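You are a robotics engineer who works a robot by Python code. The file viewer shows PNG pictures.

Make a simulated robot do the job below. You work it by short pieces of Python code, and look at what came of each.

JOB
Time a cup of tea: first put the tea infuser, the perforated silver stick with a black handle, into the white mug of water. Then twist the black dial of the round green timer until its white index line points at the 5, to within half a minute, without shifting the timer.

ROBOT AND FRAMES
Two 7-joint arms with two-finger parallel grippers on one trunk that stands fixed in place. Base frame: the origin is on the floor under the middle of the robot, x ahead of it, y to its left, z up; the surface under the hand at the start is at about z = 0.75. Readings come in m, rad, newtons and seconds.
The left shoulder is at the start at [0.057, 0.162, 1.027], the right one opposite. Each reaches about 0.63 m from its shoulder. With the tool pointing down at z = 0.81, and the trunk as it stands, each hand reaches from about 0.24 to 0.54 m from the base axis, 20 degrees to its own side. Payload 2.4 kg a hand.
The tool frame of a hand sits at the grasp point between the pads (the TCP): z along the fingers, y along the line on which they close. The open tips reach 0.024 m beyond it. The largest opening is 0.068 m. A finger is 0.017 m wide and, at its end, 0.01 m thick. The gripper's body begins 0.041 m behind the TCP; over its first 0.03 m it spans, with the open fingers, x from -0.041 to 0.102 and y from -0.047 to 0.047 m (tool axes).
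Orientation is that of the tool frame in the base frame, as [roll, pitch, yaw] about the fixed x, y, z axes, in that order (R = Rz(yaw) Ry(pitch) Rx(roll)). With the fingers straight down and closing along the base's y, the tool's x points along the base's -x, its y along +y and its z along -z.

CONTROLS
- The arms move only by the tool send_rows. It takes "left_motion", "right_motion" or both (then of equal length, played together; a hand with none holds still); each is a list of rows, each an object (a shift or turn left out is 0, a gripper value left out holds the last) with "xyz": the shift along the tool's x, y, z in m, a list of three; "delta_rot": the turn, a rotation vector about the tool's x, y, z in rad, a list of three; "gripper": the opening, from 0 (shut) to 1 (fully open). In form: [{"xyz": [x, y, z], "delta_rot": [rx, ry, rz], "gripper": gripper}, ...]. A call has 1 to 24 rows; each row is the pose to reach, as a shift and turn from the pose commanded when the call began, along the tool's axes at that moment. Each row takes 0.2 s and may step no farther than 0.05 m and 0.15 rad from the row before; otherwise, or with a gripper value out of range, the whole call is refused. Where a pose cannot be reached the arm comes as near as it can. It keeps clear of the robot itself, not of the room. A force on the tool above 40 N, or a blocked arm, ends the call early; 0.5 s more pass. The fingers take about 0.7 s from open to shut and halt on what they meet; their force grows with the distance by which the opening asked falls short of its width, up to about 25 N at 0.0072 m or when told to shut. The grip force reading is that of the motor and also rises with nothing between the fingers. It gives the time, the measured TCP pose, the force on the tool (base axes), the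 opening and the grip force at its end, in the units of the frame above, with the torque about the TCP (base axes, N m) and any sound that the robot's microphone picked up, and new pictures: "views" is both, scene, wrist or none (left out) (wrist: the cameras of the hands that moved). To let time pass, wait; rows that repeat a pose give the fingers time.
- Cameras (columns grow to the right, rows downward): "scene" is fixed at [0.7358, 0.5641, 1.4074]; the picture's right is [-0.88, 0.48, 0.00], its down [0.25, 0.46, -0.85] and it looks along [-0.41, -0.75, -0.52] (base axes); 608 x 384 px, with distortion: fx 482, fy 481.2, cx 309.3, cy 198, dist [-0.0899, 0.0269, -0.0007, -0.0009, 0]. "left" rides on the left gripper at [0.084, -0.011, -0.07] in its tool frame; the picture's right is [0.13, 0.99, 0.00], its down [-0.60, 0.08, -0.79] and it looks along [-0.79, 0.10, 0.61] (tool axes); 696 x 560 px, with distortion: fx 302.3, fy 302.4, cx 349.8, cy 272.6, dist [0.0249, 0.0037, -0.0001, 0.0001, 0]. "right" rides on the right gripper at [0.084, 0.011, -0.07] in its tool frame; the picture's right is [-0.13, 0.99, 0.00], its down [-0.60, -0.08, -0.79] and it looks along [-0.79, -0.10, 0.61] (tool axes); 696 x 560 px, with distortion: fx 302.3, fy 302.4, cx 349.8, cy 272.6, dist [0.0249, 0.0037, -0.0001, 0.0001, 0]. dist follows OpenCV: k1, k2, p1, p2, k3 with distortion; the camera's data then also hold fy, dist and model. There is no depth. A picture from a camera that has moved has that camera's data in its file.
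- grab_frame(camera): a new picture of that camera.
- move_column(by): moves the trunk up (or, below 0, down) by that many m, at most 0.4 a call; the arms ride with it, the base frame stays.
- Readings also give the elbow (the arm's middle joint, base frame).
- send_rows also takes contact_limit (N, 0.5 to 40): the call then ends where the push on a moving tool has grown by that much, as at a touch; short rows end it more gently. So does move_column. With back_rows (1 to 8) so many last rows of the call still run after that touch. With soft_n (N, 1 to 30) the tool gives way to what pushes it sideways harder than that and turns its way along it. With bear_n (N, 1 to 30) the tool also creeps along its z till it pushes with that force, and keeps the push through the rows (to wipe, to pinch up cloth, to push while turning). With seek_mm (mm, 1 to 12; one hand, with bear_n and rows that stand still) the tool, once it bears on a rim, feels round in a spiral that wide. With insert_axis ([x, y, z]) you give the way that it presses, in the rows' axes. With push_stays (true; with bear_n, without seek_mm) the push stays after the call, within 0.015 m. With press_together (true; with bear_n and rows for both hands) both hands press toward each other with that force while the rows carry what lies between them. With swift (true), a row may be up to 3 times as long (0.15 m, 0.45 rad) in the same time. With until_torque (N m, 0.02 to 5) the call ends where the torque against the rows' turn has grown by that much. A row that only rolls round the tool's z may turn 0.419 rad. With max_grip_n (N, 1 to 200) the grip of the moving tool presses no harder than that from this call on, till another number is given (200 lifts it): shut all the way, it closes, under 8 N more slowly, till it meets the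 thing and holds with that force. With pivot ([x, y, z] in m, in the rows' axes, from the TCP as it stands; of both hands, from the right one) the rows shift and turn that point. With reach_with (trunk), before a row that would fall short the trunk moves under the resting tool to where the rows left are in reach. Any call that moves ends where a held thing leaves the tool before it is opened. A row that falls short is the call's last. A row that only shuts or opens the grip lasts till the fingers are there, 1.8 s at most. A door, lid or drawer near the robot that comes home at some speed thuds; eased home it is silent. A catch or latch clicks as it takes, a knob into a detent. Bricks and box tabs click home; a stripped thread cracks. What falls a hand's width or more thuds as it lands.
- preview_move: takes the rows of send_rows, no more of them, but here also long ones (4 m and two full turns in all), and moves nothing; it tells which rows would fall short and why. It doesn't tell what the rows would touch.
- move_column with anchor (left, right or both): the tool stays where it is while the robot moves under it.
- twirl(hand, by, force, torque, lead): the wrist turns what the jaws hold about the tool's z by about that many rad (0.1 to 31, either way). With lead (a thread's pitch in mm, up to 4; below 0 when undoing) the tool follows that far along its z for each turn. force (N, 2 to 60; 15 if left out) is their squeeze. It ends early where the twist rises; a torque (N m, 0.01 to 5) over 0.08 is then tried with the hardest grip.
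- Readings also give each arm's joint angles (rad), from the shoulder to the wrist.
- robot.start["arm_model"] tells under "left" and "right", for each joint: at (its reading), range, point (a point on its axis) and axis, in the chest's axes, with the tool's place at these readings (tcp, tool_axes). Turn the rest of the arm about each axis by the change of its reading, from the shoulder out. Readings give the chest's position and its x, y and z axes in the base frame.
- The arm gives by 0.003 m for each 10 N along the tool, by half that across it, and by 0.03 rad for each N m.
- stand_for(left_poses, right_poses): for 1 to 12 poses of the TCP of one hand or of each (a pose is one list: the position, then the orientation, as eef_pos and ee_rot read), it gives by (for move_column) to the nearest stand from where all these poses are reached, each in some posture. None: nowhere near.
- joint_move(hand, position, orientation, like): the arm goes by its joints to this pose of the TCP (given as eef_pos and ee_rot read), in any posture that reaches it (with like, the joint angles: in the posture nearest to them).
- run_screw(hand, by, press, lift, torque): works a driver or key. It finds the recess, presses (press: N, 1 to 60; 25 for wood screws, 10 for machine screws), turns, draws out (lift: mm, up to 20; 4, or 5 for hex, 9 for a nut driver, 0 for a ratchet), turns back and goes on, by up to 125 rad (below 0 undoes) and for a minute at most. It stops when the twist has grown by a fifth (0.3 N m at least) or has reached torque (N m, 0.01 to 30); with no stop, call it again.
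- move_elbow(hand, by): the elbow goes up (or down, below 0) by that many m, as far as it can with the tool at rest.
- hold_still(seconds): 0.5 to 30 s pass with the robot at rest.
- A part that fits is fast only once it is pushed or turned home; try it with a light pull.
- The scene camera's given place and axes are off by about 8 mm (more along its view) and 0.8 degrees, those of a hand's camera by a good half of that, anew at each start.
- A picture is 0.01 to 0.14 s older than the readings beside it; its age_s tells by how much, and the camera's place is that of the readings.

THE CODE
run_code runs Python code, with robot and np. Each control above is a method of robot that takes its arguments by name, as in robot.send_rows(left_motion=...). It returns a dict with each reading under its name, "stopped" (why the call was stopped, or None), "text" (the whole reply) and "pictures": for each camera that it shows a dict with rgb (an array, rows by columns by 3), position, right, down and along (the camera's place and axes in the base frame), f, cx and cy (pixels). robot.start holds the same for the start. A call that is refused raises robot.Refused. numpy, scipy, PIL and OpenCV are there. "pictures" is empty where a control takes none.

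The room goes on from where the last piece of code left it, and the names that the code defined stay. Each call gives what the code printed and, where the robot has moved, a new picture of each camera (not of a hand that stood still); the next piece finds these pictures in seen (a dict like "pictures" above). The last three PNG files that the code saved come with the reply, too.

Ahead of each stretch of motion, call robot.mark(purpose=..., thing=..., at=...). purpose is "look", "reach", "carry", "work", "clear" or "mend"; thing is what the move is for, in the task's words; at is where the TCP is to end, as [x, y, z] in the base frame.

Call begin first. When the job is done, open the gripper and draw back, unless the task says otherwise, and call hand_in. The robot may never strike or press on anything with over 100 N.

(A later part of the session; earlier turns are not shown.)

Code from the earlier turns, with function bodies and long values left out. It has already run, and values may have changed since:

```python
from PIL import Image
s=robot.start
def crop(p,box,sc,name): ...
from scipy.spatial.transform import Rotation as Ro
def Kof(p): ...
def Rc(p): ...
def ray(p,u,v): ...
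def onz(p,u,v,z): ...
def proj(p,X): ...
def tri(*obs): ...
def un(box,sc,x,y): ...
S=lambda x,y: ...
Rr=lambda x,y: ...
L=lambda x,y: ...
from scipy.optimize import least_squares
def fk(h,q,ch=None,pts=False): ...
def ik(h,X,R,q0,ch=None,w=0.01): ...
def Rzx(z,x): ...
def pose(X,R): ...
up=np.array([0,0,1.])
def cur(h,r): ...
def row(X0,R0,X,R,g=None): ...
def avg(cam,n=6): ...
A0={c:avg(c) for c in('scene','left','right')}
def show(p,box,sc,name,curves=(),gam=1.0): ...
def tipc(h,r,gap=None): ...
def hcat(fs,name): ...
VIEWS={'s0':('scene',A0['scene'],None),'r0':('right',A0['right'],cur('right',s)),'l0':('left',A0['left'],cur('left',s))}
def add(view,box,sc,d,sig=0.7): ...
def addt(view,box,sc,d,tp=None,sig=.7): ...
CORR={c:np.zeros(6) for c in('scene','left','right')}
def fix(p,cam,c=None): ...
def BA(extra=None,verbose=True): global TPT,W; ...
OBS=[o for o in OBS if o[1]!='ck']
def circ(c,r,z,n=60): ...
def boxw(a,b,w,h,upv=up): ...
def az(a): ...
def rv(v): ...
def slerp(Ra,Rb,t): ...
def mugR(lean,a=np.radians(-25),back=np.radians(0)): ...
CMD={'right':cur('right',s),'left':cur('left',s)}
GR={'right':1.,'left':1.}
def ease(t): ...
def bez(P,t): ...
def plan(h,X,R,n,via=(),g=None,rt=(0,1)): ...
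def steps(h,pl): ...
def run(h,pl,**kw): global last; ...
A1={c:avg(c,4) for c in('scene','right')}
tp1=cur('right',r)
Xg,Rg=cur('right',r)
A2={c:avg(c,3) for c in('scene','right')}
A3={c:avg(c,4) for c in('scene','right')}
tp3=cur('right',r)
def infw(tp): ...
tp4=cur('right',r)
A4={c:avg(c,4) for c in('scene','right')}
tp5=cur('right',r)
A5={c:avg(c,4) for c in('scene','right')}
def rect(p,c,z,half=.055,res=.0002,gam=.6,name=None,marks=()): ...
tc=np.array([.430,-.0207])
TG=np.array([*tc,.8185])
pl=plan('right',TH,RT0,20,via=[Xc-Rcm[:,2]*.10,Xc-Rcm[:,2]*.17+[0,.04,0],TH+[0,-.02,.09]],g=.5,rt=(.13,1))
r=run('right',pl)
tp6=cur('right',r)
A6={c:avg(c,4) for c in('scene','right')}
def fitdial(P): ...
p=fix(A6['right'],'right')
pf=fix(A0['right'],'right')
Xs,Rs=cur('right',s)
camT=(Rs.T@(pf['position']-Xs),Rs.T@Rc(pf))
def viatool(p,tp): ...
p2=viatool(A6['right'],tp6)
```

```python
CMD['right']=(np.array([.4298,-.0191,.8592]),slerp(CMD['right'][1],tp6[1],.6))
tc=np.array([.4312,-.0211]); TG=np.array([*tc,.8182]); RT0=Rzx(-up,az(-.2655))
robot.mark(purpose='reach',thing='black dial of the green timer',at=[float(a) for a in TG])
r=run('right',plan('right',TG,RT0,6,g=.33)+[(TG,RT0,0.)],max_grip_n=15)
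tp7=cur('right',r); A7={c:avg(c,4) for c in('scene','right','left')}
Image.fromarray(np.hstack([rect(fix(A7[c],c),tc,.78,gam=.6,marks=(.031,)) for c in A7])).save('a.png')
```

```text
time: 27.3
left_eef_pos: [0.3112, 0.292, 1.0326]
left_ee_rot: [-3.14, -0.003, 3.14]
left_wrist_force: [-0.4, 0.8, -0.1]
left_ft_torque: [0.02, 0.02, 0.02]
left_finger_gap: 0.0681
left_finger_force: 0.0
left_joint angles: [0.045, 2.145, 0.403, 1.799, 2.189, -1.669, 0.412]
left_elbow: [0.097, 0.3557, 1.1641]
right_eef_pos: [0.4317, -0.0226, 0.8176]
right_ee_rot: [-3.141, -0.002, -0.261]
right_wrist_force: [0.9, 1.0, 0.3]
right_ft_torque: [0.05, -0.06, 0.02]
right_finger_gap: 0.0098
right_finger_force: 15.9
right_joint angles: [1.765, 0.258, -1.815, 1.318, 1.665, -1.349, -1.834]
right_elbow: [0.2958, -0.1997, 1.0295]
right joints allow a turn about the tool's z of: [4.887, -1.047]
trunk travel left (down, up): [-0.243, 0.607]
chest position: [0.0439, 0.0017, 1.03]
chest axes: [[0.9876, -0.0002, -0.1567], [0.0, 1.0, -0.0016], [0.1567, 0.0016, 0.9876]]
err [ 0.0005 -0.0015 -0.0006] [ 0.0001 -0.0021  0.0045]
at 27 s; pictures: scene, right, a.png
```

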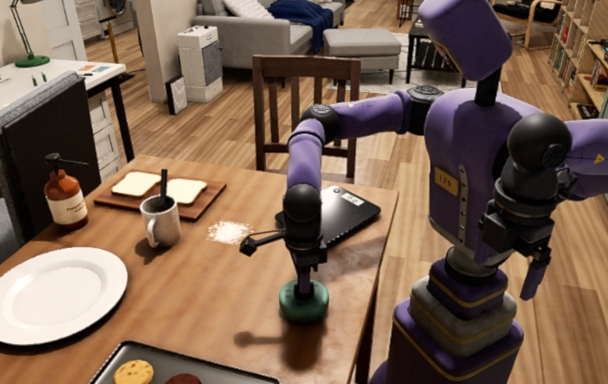

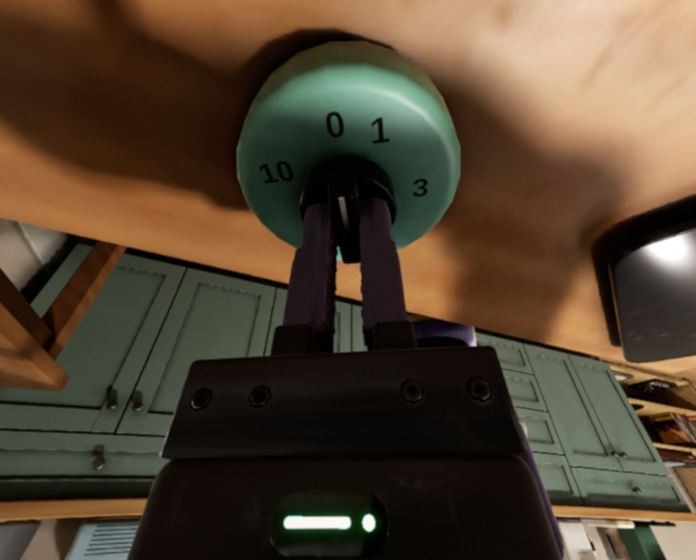

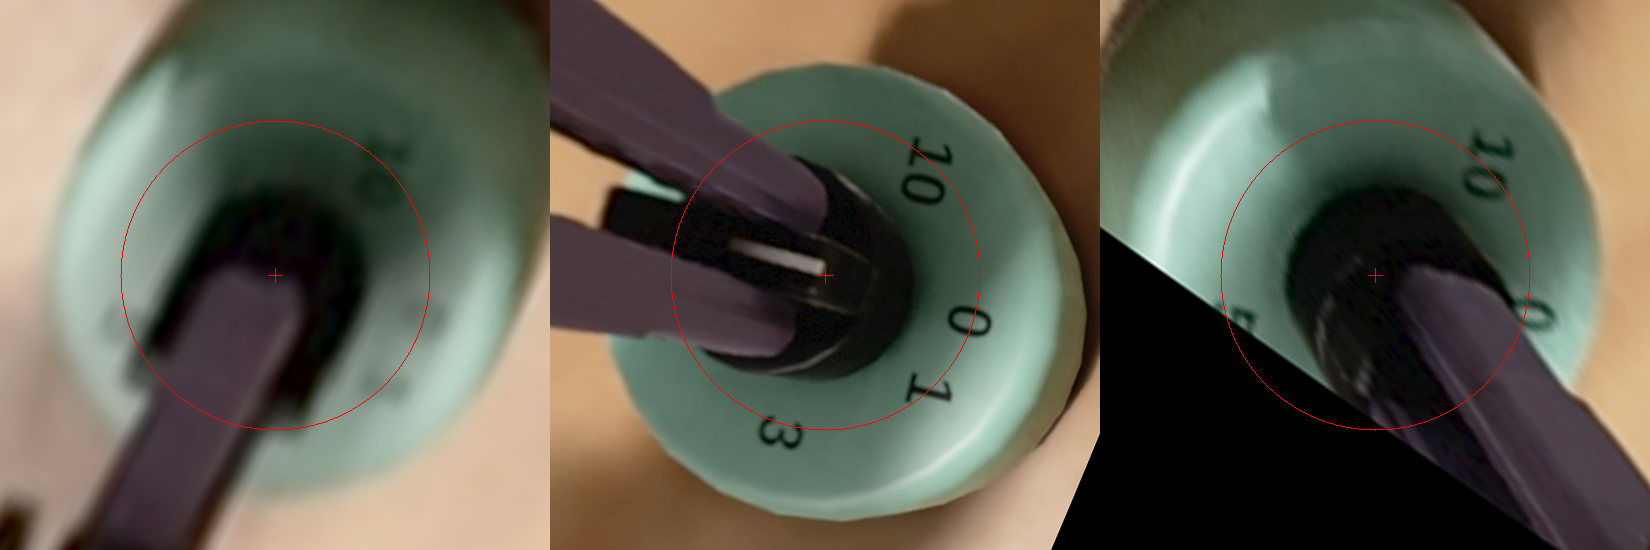

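```python
robot.mark(purpose='work',thing='black dial of the green timer',at=[float(a) for a in TG])
pl=[(TG,RT0@rv([0,0,np.radians(a)]),None) for a in(0,0,2,7,15,23,28,30)]
r=run('right',pl,bear_n=4)
tp8=cur('right',r); A8={c:avg(c,4) for c in('scene','right','left')}
Image.fromarray(np.hstack([rect(fix(A8[c],c),tc,.78,gam=.6,marks=(.031,)) for c in A8])).save('a.png')
```

```text
time: 29.2
left_eef_pos: [0.3111, 0.2921, 1.0325]
left_ee_rot: [-3.14, -0.003, 3.14]
left_wrist_force: [-0.1, 0.1, 0.4]
left_ft_torque: [0.04, -0.01, -0.03]
left_finger_gap: 0.0681
left_finger_force: 0.1
left_joint angles: [0.044, 2.147, 0.403, 1.799, 2.189, -1.667, 0.41]
left_elbow: [0.097, 0.3557, 1.1641]
right_eef_pos: [0.4315, -0.0223, 0.8175]
right_ee_rot: [3.14, -0.002, -0.783]
right_wrist_force: [1.8, 0.5, 5.0]
right_ft_torque: [0.04, -0.07, 0.01]
right_finger_gap: 0.0098
right_finger_force: 15.8
right_joint angles: [1.756, 0.257, -1.803, 1.312, 1.655, -1.36, -1.312]
right_elbow: [0.2934, -0.195, 1.0309]
right joints allow a turn about the tool's z of: [4.363, -1.571]
trunk travel left (down, up): [-0.243, 0.607]
chest position: [0.0435, 0.0018, 1.0301]
chest axes: [[0.9877, -0.0001, -0.1563], [-0.0001, 1.0, -0.0016], [0.1563, 0.0016, 0.9877]]
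err [ 0.0003 -0.0012 -0.0007] [-0.0025 -0.0003  0.0061]
at 29 s; pictures: scene, right, a.png
```

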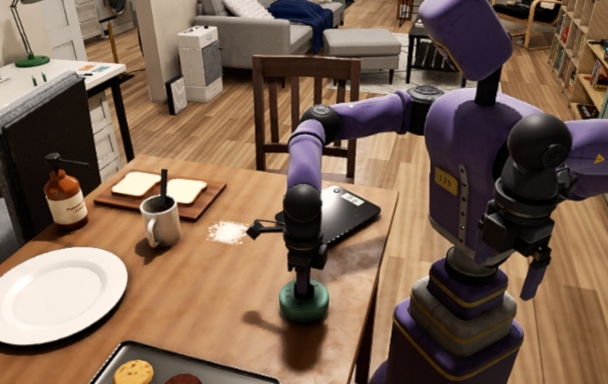

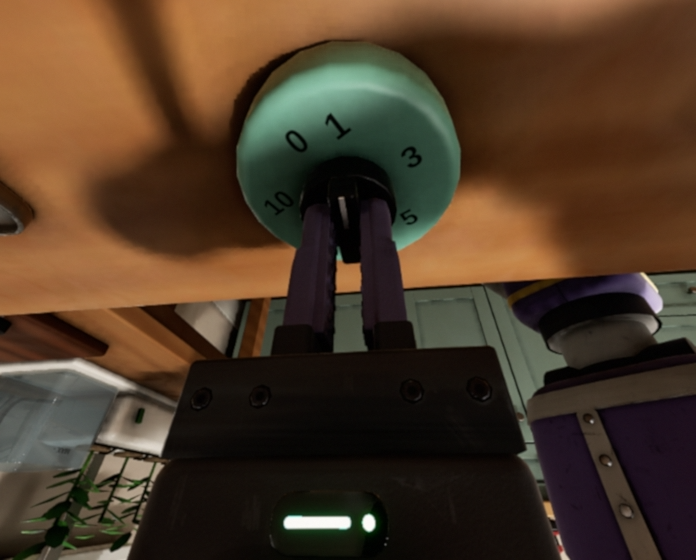

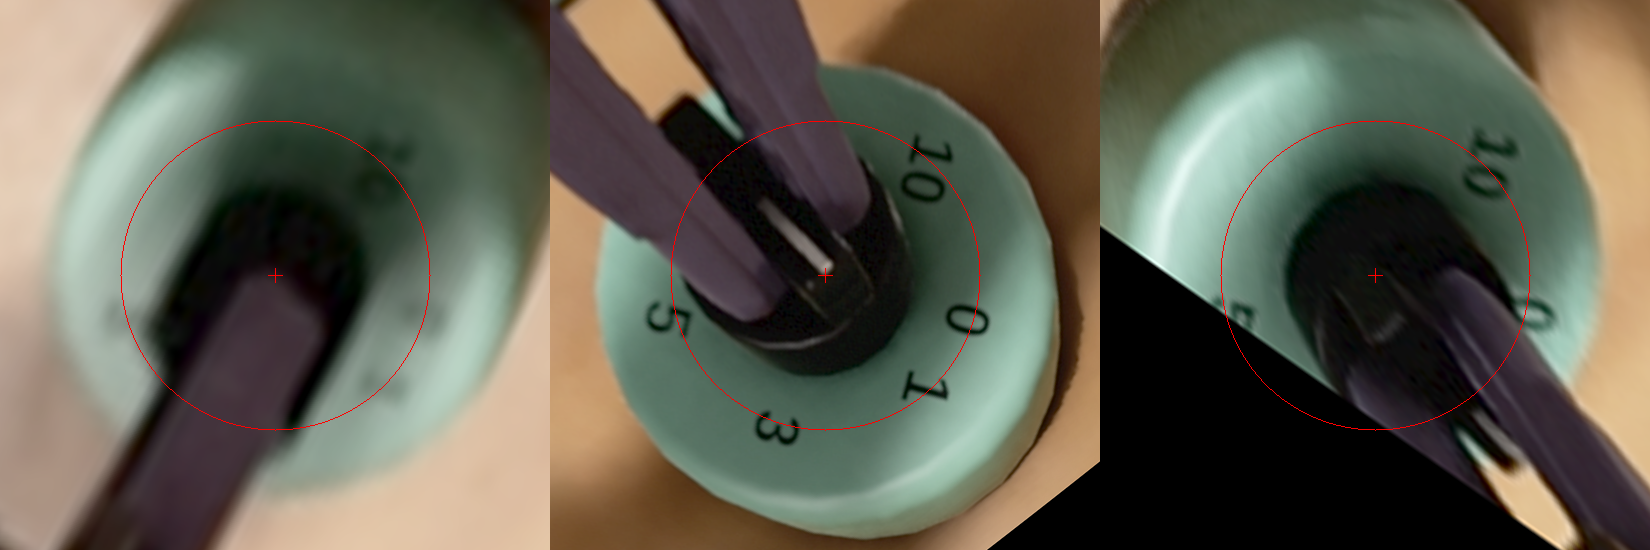

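```python
robot.mark(purpose='work',thing='black dial of the green timer',at=[float(a) for a in TG])
vv=np.array([.3,.65]+[1]*13+[.65,.3]); aa=30+120.3*np.cumsum(vv)/vv.sum()
pl=[(TG,RT0@rv([0,0,np.radians(a)]),None) for a in aa]; print(steps('right',pl))
r=run('right',pl,bear_n=4)
tp9=cur('right',r); A9={c:avg(c,4) for c in('scene','right','left')}
Image.fromarray(np.hstack([rect(fix(A9[c],c),tc,.78,gam=.6,marks=(.031,)) for c in A9])).save('a.png')
```

```text
(np.float64(0.0), 0.1409148382650459)
time: 33.0
left_eef_pos: [0.3111, 0.2917, 1.0326]
left_ee_rot: [-3.141, -0.003, 3.14]
left_wrist_force: [0.0, 0.0, 0.3]
left_ft_torque: [-0.02, 0.01, -0.01]
left_finger_gap: 0.0681
left_finger_force: 0.1
left_joint angles: [0.042, 2.147, 0.403, 1.798, 2.189, -1.667, 0.41]
left_elbow: [0.097, 0.3557, 1.1641]
right_eef_pos: [0.4314, -0.0223, 0.8175]
right_ee_rot: [-3.141, -0.003, -2.892]
right_wrist_force: [-0.3, -1.3, 4.1]
right_ft_torque: [0.05, -0.07, 0.01]
right_finger_gap: 0.0098
right_finger_force: 15.3
right_joint angles: [1.717, 0.26, -1.742, 1.306, 1.609, -1.401, 0.792]
right_elbow: [0.2949, -0.2018, 1.0213]
right joints allow a turn about the tool's z of: [2.269, -3.665]
trunk travel left (down, up): [-0.243, 0.607]
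chest position: [0.0432, 0.0014, 1.0301]
chest axes: [[0.9877, -0.0003, -0.1561], [0.0001, 1.0, -0.0012], [0.1561, 0.0012, 0.9877]]
err [ 0.0002 -0.0012 -0.0007] [-0.0013  0.0028 -0.0033]
at 33 s; pictures: scene, right, a.png
```

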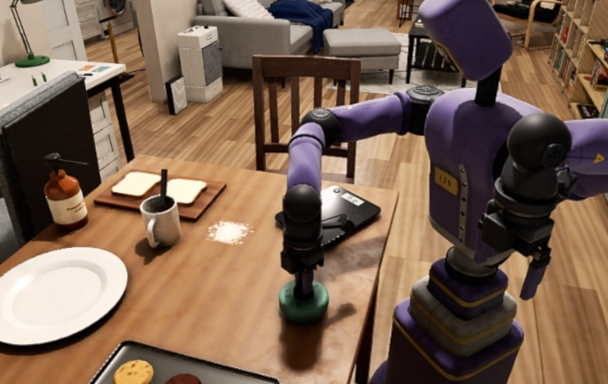

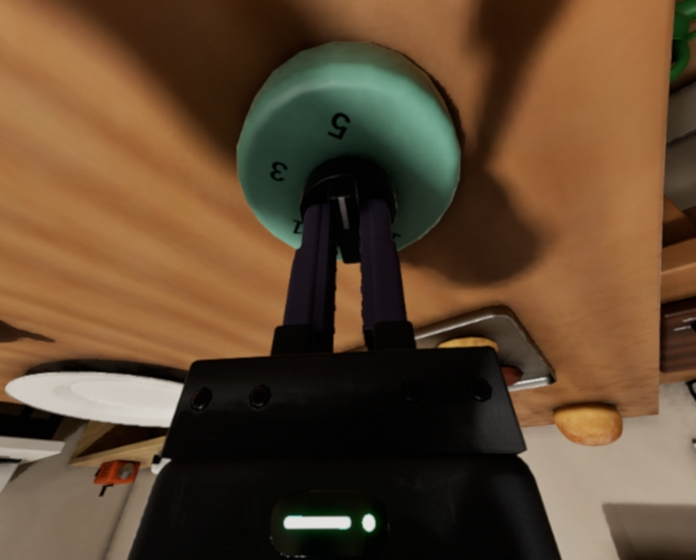

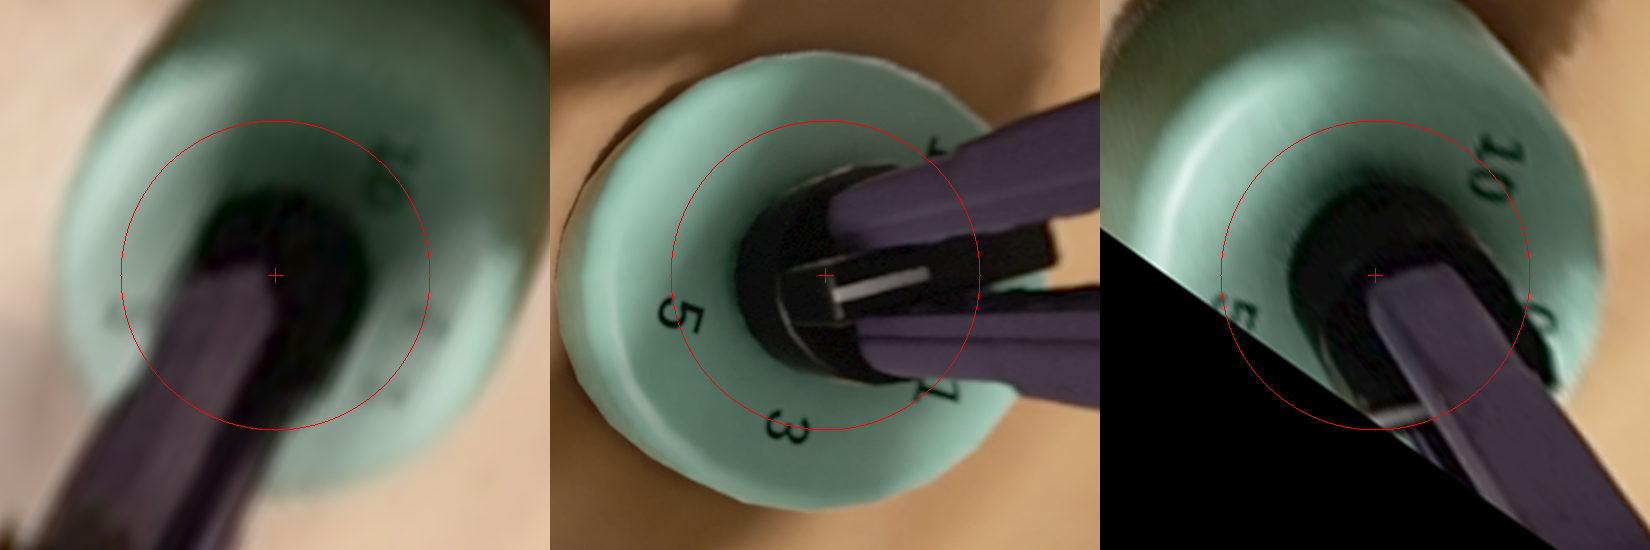

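```python
Xc,Rcm=CMD['right']; XE=np.array([.36,-.06,.95])
robot.mark(purpose='clear',thing='black dial of the green timer',at=[float(a) for a in XE])
GR['right']=.5
pl=[(Xc,Rcm,.5)]+plan('right',XE,Rcm,10,via=[Xc+up*.10],g=1.)
r=run('right',pl)
tpA=cur('right',r); AA={c:avg(c,5) for c in('scene','right','left')}
Image.fromarray(np.vstack([np.hstack([rect(fix(AA[c],c),tc,z,gam=g,marks=(.031,)) for c in AA]) for z,g in((.78,.8),(.8036,.5))])).save('a.png')
show(A0['scene'],(0,130,420,384),2,'c1.png');show(AA['scene'],(0,130,420,384),2,'c2.png');hcat(['c1.png','c2.png'],'b.png')
```

```text
time: 36.3
left_eef_pos: [0.3111, 0.292, 1.0325]
left_ee_rot: [-3.14, -0.003, 3.14]
left_wrist_force: [-0.3, -0.4, -0.1]
left_ft_torque: [-0.01, -0.01, 0.01]
left_finger_gap: 0.0681
left_finger_force: 0.0
left_joint angles: [0.042, 2.145, 0.401, 1.798, 2.189, -1.667, 0.41]
left_elbow: [0.096, 0.3591, 1.1623]
right_eef_pos: [0.3617, -0.0612, 0.9489]
right_ee_rot: [3.139, 0.002, -2.884]
right_wrist_force: [-0.4, 0.3, -0.3]
right_ft_torque: [0.0, 0.02, -0.04]
right_finger_gap: 0.0677
right_finger_force: 0.0
right_joint angles: [2.005, 0.552, -1.567, 1.805, 1.836, -1.656, 1.009]
right_elbow: [0.2658, -0.268, 1.088]
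right joints allow a turn about the tool's z of: [2.094, -4.014]
trunk travel left (down, up): [-0.243, 0.607]
chest position: [0.0433, 0.0013, 1.0304]
chest axes: [[0.9878, -0.0002, -0.156], [0.0, 1.0, -0.0011], [0.156, 0.0011, 0.9878]]
err [ 0.0017 -0.0012 -0.0011] [ 0.003  -0.0013  0.0047]
at 36 s; pictures: scene, right, a.png, b.png
```

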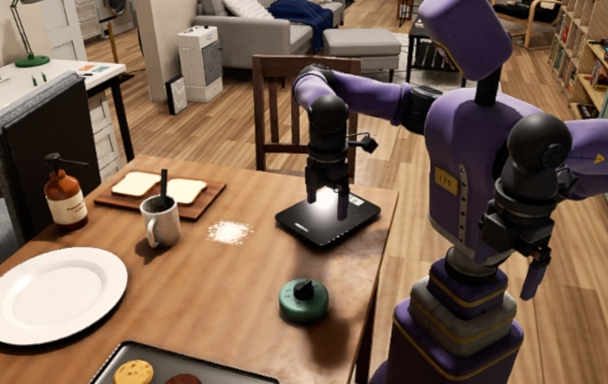

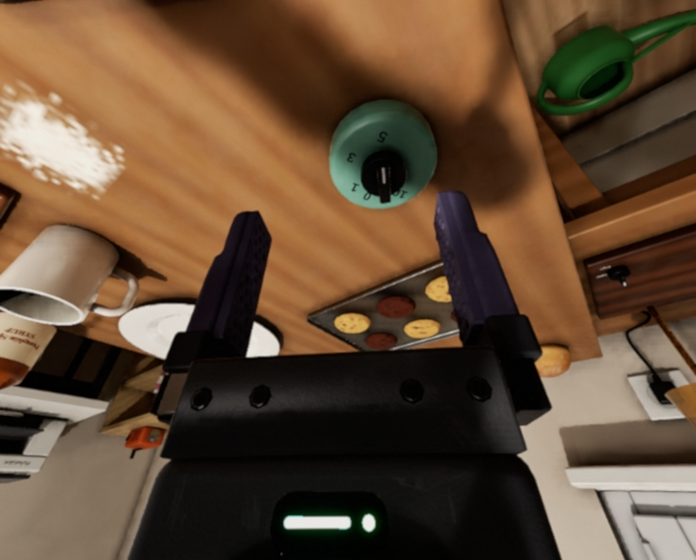

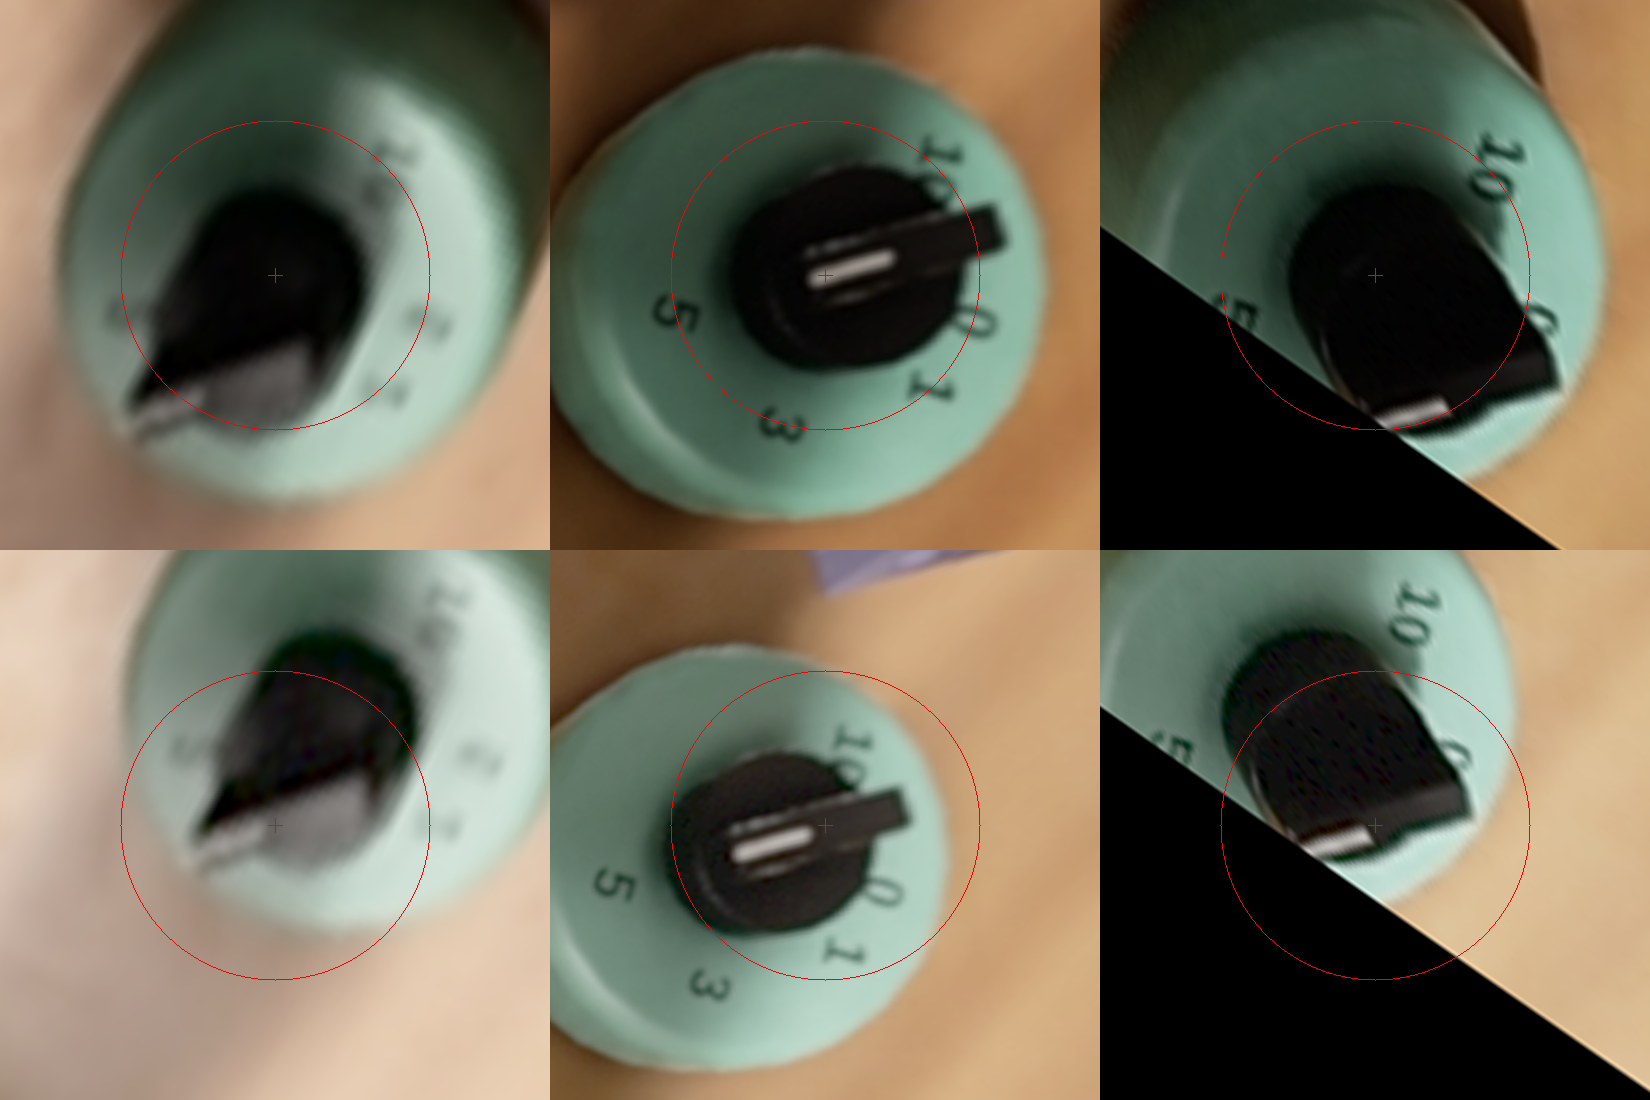

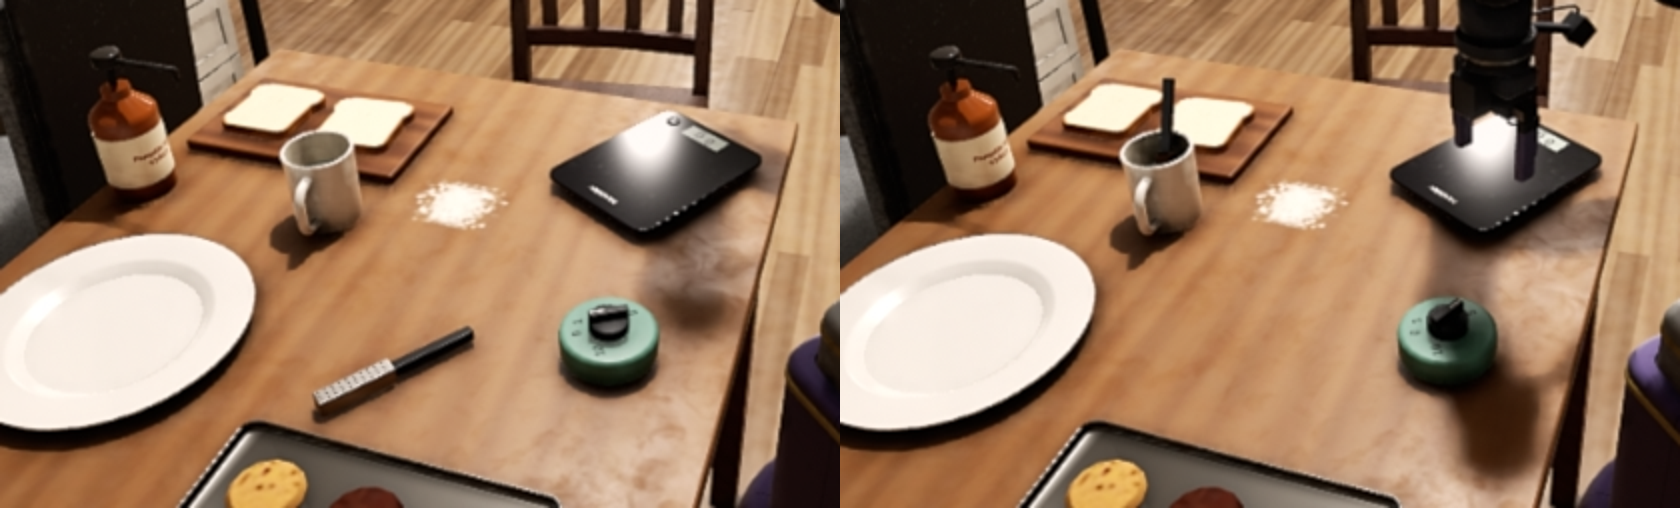

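Request:
hand_in()

```text
Handed in.
```

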